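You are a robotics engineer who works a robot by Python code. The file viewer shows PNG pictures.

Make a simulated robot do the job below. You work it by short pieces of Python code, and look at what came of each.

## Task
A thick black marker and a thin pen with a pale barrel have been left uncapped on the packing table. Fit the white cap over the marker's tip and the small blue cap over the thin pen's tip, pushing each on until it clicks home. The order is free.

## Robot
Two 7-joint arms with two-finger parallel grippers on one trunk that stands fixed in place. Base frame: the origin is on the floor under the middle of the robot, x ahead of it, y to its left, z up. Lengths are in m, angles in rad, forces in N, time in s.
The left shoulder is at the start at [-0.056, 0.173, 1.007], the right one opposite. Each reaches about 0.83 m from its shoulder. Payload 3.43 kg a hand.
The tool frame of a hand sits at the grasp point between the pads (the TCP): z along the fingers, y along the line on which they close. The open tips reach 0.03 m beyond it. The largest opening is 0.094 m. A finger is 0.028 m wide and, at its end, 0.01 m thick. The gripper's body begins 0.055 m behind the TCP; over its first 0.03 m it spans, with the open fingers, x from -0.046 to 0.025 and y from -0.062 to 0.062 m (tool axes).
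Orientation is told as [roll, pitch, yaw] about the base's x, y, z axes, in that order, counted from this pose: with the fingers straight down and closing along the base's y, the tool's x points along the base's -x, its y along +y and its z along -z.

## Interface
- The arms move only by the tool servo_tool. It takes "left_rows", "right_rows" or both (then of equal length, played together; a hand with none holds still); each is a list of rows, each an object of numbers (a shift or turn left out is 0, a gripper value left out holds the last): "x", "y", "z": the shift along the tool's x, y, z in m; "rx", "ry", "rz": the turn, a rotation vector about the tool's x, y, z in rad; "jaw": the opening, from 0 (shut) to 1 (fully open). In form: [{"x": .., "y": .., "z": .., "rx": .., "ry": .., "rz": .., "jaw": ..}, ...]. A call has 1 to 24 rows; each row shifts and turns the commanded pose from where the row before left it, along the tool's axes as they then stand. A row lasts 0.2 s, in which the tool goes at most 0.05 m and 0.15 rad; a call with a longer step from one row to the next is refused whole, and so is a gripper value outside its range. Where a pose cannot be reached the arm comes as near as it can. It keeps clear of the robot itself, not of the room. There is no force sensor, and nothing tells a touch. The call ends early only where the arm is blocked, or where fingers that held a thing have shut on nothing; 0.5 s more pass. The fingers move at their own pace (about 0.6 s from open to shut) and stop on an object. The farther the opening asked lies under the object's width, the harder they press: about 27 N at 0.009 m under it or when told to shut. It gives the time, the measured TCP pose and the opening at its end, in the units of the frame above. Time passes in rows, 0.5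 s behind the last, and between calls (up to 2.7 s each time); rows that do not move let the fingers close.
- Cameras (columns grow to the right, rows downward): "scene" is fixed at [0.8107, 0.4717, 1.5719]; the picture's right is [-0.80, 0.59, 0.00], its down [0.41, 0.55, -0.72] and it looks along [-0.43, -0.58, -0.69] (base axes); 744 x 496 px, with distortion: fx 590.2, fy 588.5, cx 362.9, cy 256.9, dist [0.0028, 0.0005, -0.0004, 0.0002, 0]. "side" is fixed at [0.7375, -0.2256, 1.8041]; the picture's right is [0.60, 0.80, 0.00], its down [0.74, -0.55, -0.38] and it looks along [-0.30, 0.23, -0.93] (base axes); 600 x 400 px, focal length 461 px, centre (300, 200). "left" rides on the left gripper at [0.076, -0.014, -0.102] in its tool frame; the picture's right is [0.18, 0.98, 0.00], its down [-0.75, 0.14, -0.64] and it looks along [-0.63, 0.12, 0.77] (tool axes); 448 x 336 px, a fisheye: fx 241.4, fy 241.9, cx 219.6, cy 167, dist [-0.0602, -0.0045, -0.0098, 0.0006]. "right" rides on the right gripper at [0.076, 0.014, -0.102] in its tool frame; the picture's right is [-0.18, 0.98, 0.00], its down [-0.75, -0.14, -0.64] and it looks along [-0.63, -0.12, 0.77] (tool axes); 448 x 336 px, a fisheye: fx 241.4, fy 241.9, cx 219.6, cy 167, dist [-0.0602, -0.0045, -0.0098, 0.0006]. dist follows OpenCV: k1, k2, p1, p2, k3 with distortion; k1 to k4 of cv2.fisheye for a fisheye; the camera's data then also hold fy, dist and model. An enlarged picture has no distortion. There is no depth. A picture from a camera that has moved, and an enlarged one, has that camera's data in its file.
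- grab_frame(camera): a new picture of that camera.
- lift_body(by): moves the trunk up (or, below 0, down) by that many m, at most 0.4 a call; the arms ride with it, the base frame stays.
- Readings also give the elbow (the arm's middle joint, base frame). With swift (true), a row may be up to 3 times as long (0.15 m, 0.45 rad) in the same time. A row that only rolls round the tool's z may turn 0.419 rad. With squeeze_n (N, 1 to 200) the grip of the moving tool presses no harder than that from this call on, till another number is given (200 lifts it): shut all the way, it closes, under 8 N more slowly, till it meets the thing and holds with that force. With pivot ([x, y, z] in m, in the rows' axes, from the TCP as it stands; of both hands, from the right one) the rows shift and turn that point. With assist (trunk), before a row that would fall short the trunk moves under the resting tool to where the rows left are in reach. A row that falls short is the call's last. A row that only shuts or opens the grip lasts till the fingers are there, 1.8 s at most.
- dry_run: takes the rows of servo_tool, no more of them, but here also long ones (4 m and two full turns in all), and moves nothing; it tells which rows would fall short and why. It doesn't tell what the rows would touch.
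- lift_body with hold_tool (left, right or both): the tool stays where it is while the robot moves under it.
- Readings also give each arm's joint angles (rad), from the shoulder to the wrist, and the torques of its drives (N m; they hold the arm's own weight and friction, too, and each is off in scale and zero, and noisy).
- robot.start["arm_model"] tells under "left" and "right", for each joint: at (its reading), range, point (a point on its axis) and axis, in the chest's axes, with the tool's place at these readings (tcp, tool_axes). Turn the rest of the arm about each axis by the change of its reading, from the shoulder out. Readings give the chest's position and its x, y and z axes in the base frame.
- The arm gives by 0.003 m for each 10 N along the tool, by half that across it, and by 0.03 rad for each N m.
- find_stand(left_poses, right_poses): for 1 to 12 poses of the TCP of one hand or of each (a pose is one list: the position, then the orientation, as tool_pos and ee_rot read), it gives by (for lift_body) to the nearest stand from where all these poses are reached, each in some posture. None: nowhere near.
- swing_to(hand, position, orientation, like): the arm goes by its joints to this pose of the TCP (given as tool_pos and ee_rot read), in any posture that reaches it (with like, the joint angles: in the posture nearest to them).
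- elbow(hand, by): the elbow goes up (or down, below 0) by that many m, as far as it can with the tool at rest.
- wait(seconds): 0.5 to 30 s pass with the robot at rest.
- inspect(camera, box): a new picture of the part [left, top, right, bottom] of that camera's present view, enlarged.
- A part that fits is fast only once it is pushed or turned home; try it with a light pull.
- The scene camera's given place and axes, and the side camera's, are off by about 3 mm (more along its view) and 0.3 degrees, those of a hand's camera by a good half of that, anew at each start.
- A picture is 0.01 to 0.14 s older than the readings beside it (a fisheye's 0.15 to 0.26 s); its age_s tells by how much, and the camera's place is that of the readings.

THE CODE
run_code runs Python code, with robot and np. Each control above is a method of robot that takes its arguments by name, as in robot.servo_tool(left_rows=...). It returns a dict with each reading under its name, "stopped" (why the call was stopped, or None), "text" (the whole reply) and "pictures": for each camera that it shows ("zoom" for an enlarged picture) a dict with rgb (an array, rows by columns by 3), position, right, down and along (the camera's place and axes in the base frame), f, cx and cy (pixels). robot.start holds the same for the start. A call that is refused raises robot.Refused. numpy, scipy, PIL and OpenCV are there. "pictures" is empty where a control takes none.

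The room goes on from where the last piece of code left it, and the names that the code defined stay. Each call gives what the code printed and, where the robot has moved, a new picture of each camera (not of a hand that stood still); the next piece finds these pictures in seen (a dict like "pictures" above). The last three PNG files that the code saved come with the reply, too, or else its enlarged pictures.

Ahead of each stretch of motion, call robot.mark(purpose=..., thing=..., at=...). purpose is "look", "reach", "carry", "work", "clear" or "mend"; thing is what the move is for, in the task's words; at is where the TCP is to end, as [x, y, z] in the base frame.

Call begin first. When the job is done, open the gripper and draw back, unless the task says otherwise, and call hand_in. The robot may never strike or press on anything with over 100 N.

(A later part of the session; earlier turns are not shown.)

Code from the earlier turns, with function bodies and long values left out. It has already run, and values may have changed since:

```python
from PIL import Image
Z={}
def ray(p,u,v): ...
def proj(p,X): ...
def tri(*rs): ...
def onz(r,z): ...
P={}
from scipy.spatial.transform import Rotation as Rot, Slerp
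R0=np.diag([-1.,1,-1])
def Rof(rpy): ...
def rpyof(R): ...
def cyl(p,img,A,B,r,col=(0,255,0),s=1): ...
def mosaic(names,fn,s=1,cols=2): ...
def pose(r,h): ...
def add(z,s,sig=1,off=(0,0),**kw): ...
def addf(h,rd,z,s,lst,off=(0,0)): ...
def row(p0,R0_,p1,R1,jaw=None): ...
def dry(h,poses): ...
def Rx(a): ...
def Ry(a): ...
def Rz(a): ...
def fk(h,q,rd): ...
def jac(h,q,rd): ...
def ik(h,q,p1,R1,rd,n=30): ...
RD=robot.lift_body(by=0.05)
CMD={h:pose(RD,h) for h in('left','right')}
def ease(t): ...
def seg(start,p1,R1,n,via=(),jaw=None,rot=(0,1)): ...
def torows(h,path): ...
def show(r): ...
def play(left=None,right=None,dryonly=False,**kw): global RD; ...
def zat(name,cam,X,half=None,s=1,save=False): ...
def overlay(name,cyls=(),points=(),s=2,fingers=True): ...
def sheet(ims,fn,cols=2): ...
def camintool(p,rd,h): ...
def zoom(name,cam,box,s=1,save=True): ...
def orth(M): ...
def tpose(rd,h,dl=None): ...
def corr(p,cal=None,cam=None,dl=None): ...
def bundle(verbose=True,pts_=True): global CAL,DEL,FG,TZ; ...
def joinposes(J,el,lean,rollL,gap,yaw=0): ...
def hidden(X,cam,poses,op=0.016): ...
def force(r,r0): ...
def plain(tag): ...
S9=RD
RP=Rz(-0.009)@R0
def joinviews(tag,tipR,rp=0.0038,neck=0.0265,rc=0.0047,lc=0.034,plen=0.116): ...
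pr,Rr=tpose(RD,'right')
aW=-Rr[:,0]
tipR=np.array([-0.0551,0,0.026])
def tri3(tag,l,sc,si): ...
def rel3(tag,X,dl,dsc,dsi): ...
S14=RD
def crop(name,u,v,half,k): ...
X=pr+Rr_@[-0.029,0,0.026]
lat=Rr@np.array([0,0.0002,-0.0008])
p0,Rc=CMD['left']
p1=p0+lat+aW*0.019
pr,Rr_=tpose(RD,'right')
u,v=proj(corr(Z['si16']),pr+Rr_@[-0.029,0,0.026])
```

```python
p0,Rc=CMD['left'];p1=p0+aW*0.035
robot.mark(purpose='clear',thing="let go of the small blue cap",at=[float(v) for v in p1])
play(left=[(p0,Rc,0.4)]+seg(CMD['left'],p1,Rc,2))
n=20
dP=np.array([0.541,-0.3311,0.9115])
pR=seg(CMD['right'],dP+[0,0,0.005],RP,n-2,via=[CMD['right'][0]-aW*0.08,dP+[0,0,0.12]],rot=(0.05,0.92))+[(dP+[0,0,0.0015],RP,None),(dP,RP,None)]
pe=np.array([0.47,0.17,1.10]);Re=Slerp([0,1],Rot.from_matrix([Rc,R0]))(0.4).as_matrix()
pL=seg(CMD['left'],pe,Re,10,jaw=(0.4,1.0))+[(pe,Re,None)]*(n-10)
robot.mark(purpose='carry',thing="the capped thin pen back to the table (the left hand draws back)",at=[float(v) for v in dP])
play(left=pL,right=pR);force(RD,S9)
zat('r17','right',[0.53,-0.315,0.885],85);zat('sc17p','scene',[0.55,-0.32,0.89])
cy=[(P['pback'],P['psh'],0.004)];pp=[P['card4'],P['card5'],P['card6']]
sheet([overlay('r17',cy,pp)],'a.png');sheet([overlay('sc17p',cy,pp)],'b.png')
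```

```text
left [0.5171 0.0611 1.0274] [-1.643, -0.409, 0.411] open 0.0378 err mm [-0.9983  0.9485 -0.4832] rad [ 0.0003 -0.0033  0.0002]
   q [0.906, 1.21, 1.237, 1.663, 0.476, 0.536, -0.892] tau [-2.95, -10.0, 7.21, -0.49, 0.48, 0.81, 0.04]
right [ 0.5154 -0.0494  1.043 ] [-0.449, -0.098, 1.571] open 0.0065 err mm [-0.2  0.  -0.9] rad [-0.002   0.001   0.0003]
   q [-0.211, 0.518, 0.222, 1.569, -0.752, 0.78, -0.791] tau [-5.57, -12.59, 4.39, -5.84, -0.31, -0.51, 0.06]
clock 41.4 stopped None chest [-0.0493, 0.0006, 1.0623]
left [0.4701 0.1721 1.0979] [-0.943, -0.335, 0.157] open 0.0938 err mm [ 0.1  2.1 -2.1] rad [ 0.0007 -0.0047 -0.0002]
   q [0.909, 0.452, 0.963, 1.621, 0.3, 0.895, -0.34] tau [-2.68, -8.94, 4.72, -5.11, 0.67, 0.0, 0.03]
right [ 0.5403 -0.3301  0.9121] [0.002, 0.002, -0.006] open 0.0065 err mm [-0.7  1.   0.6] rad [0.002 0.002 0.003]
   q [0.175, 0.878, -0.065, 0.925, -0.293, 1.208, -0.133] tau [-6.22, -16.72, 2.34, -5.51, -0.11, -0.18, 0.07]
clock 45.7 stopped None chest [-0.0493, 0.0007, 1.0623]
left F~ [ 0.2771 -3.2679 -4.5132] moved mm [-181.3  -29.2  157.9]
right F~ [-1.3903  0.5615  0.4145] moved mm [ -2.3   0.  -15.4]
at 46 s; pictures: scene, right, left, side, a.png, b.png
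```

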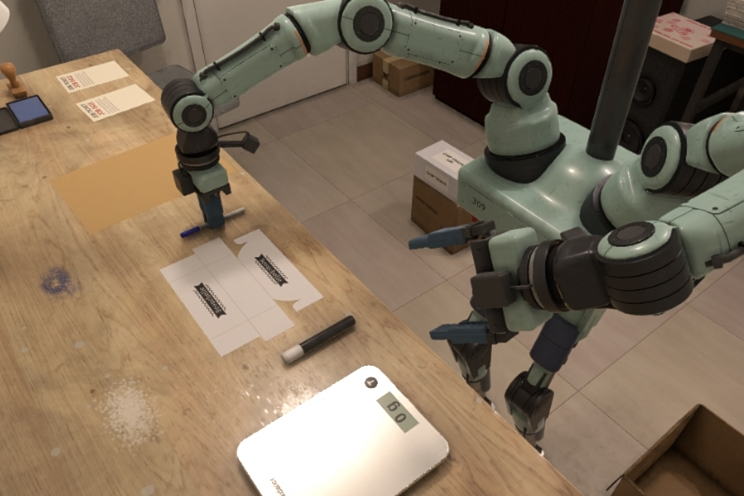

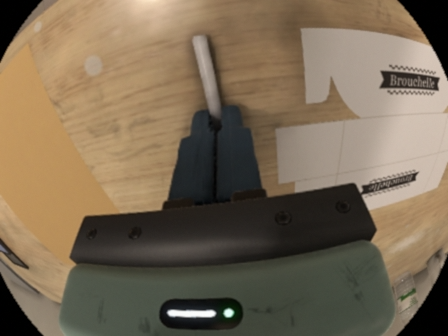

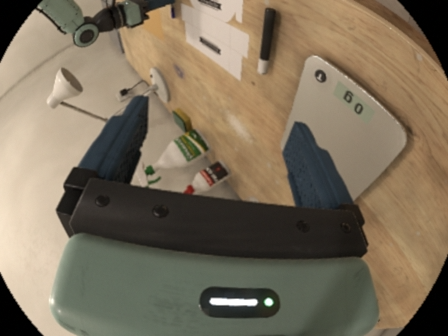

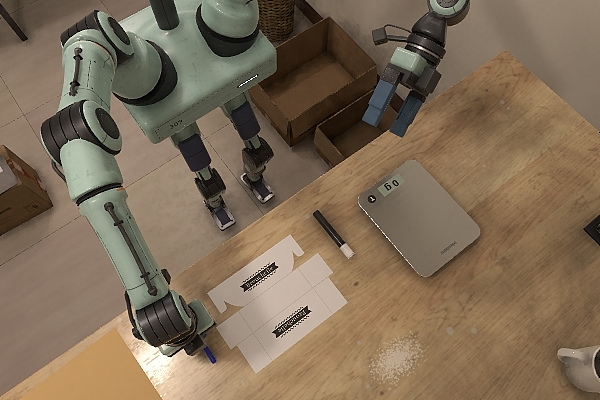

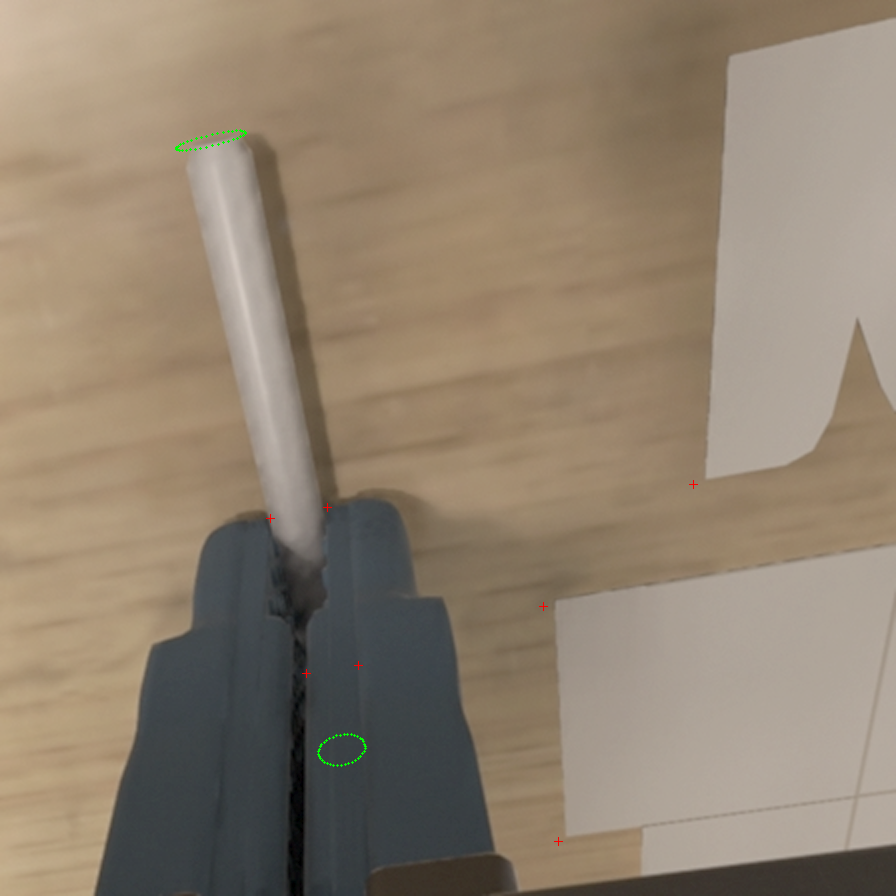

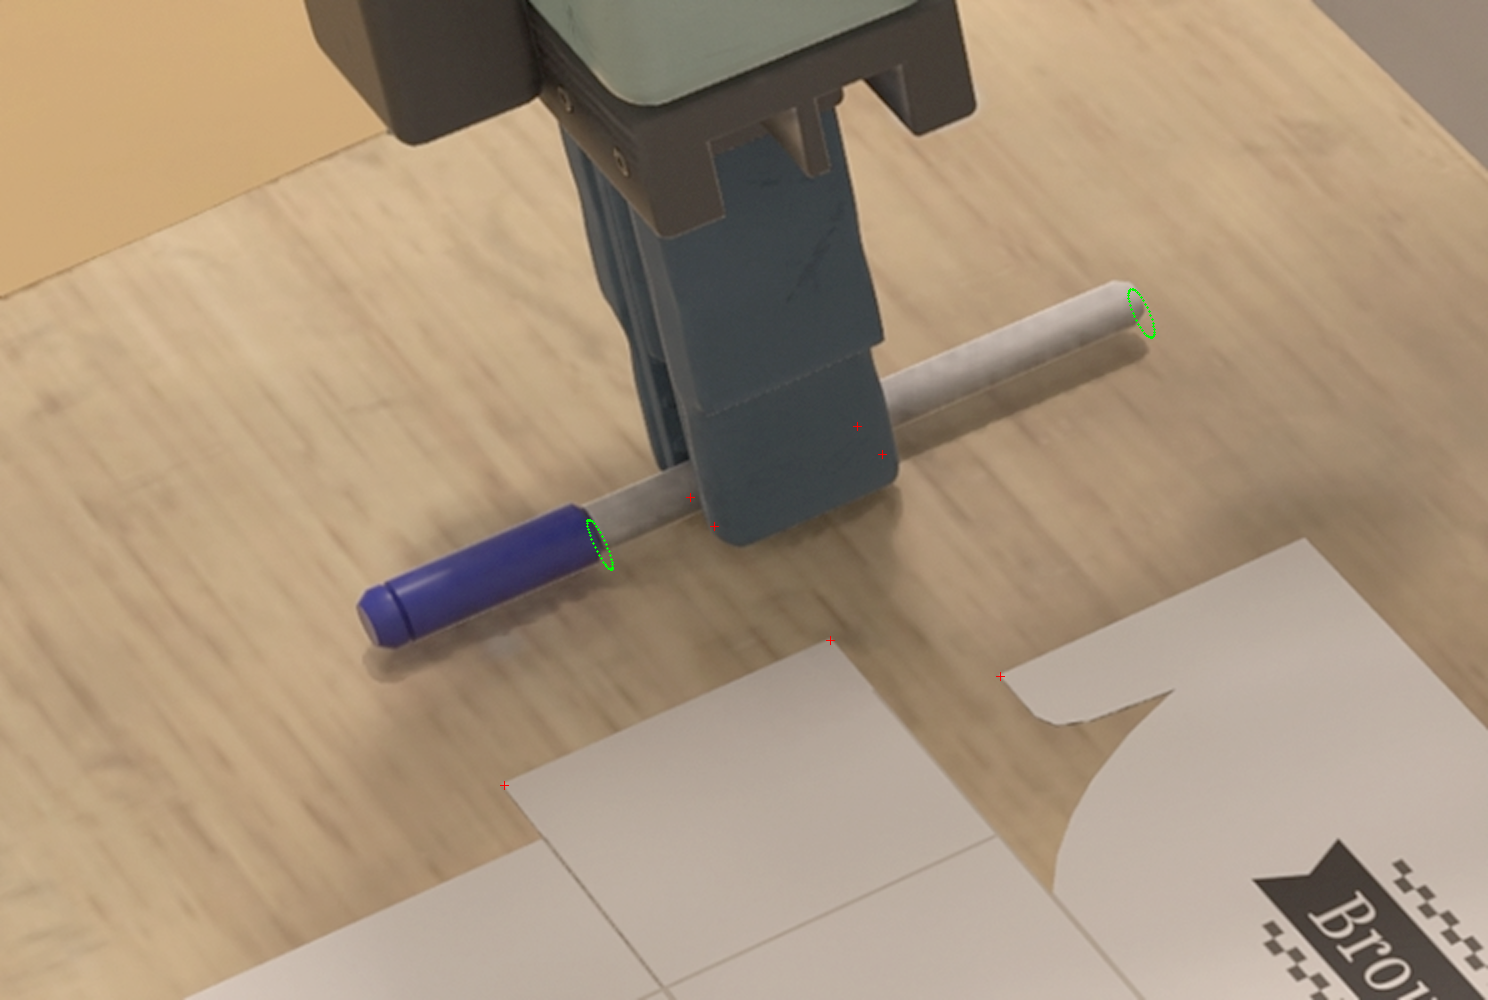

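```python
p1=dP+[0,0,-0.0018];pe=np.array([0.46,-0.29,1.07])
robot.mark(purpose='carry',thing="set the capped thin pen down",at=[float(v) for v in p1])
play(right=[(p1,RP,None)])
robot.mark(purpose='clear',thing="let go of the capped thin pen",at=[float(v) for v in pe])
play(right=[(p1,RP,0.15),(p1,RP,0.35)]+seg((p1,RP),pe,RP,9,via=[p1+[0,0,0.08]],jaw=(0.35,1.0)))
zat('f1','scene',[0.545,-0.33,0.885]);zat('f2','side',[0.545,-0.33,0.885]);zat('f3','scene',[0.54,0,0.888]);zat('f4','side',[0.54,0,0.888])
sheet([overlay(n,s=1.2,fingers=False) for n in('f1','f2','f3','f4')],'a.png')
```

```text
left [0.47   0.1722 1.098 ] [-0.945, -0.336, 0.157] open 0.0938 err mm [ 0.   2.2 -2. ] rad [-0.001  -0.006  -0.0009]
   q [0.909, 0.452, 0.963, 1.621, 0.3, 0.895, -0.34] tau [-2.62, -8.81, 4.72, -5.16, 0.66, 0.0, 0.04]
right [ 0.5409 -0.3307  0.9109] [0.002, 0.001, -0.006] open 0.0065 err mm [-0.1  0.4  1.2] rad [0.002 0.001 0.003]
   q [0.175, 0.88, -0.066, 0.929, -0.293, 1.201, -0.131] tau [-5.85, -16.5, 2.39, -5.34, -0.1, -0.1, 0.09]
clock 46.2 stopped None chest [-0.0494, 0.0007, 1.0623]
left [0.4701 0.172  1.0979] [-0.943, -0.336, 0.157] open 0.0938 err mm [ 0.1  2.  -2.1] rad [ 0.0009 -0.0057 -0.0002]
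   q [0.909, 0.452, 0.963, 1.621, 0.3, 0.895, -0.34] tau [-2.66, -9.11, 4.68, -5.12, 0.67, 0.0, 0.03]
right [ 0.4578 -0.289   1.0722] [-0.003, 0.001, -0.007] open 0.094 err mm [-2.2  1.   2.2] rad [-0.003  0.001  0.002]
   q [0.003, 0.422, -0.068, 1.285, -0.326, 1.349, -0.01] tau [-5.47, -13.09, 3.05, -5.63, -0.1, -0.07, 0.09]
clock 49.5 stopped None chest [-0.0494, 0.0006, 1.0623]
at 49 s; pictures: scene, right, side, a.png
```

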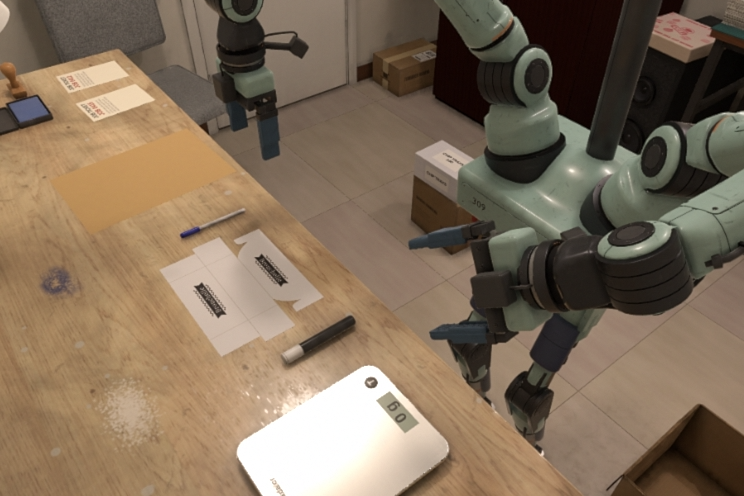

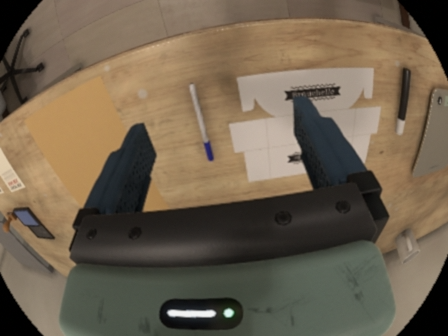

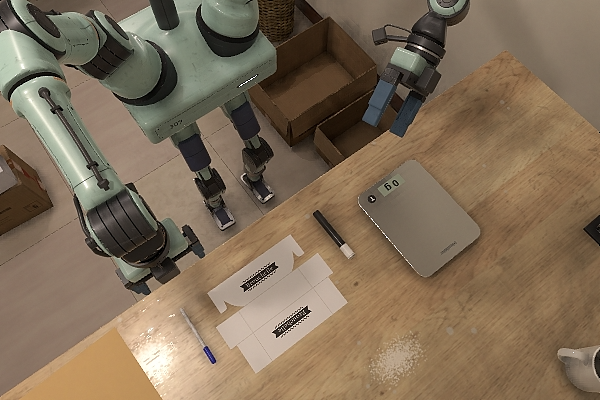

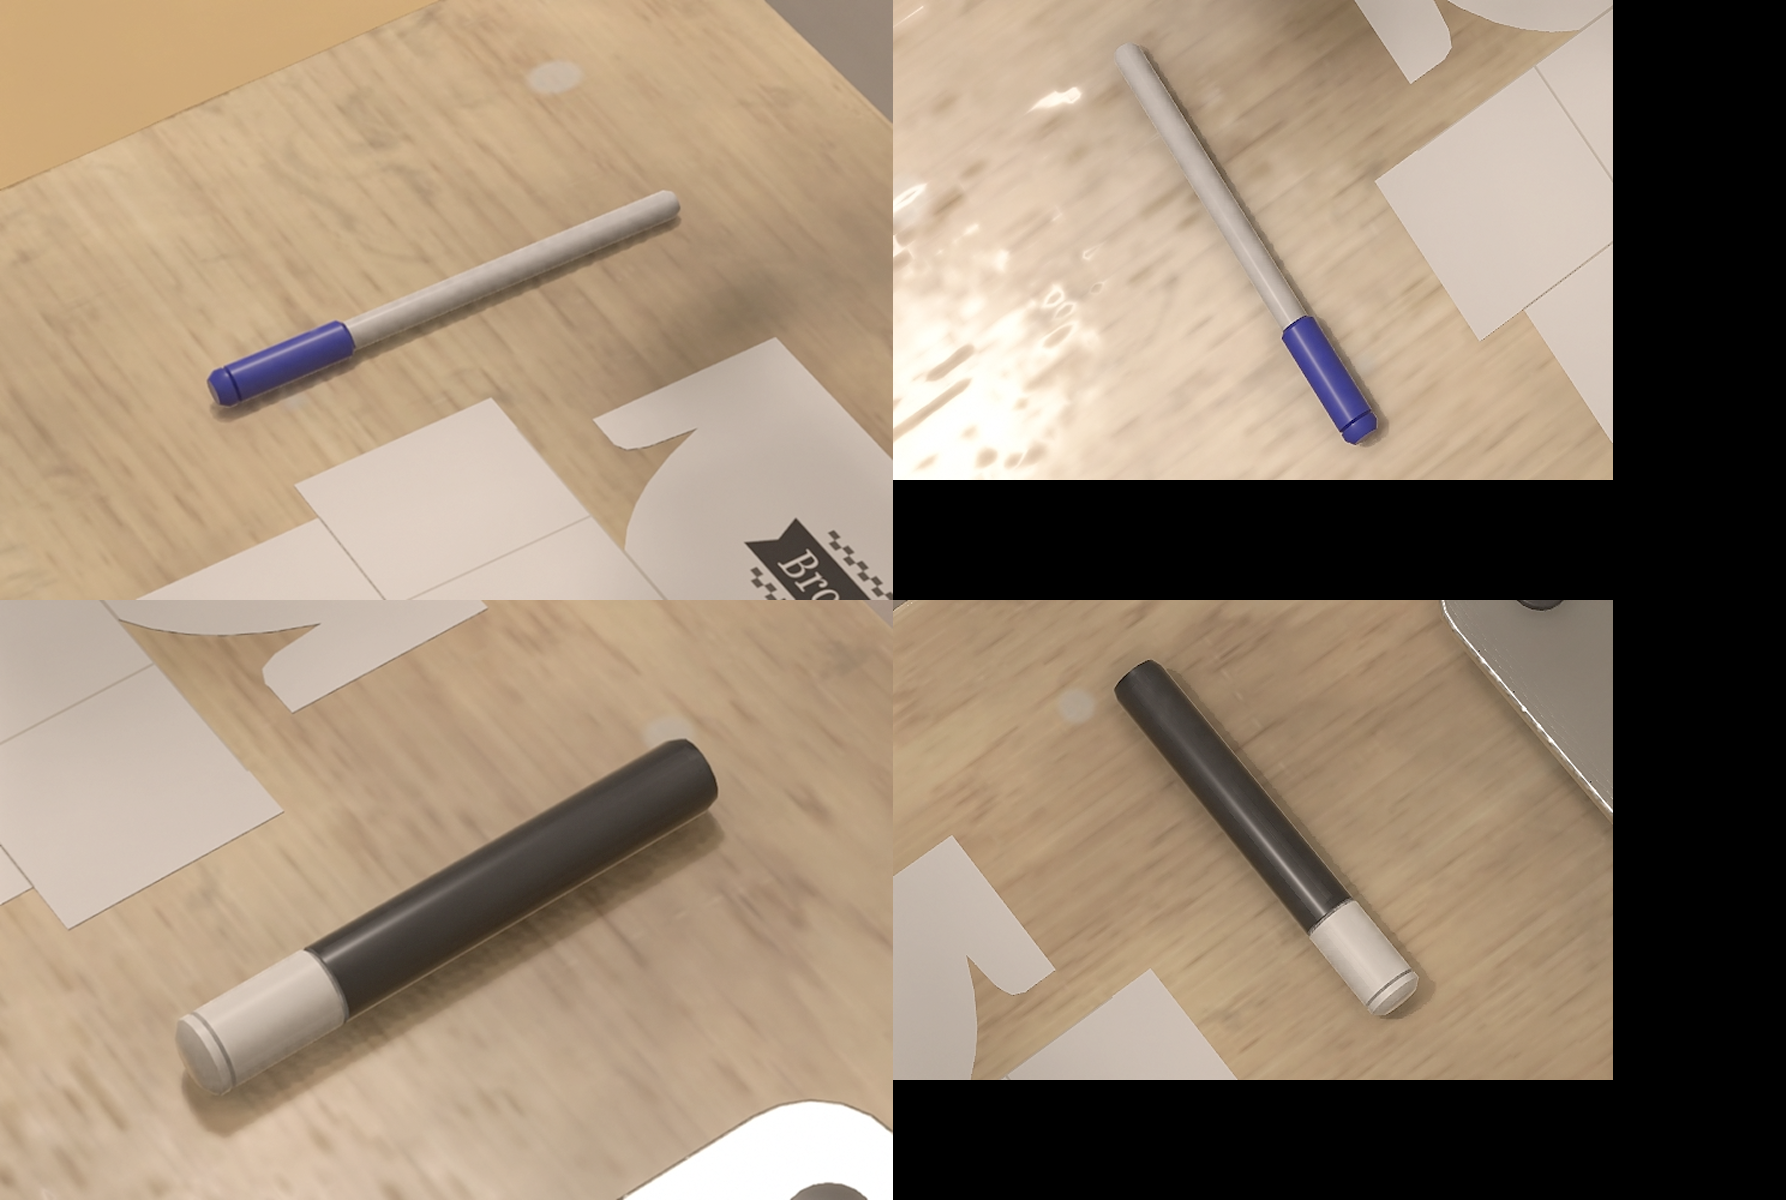

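Request:
hand_in()

```text
Handed in.
```

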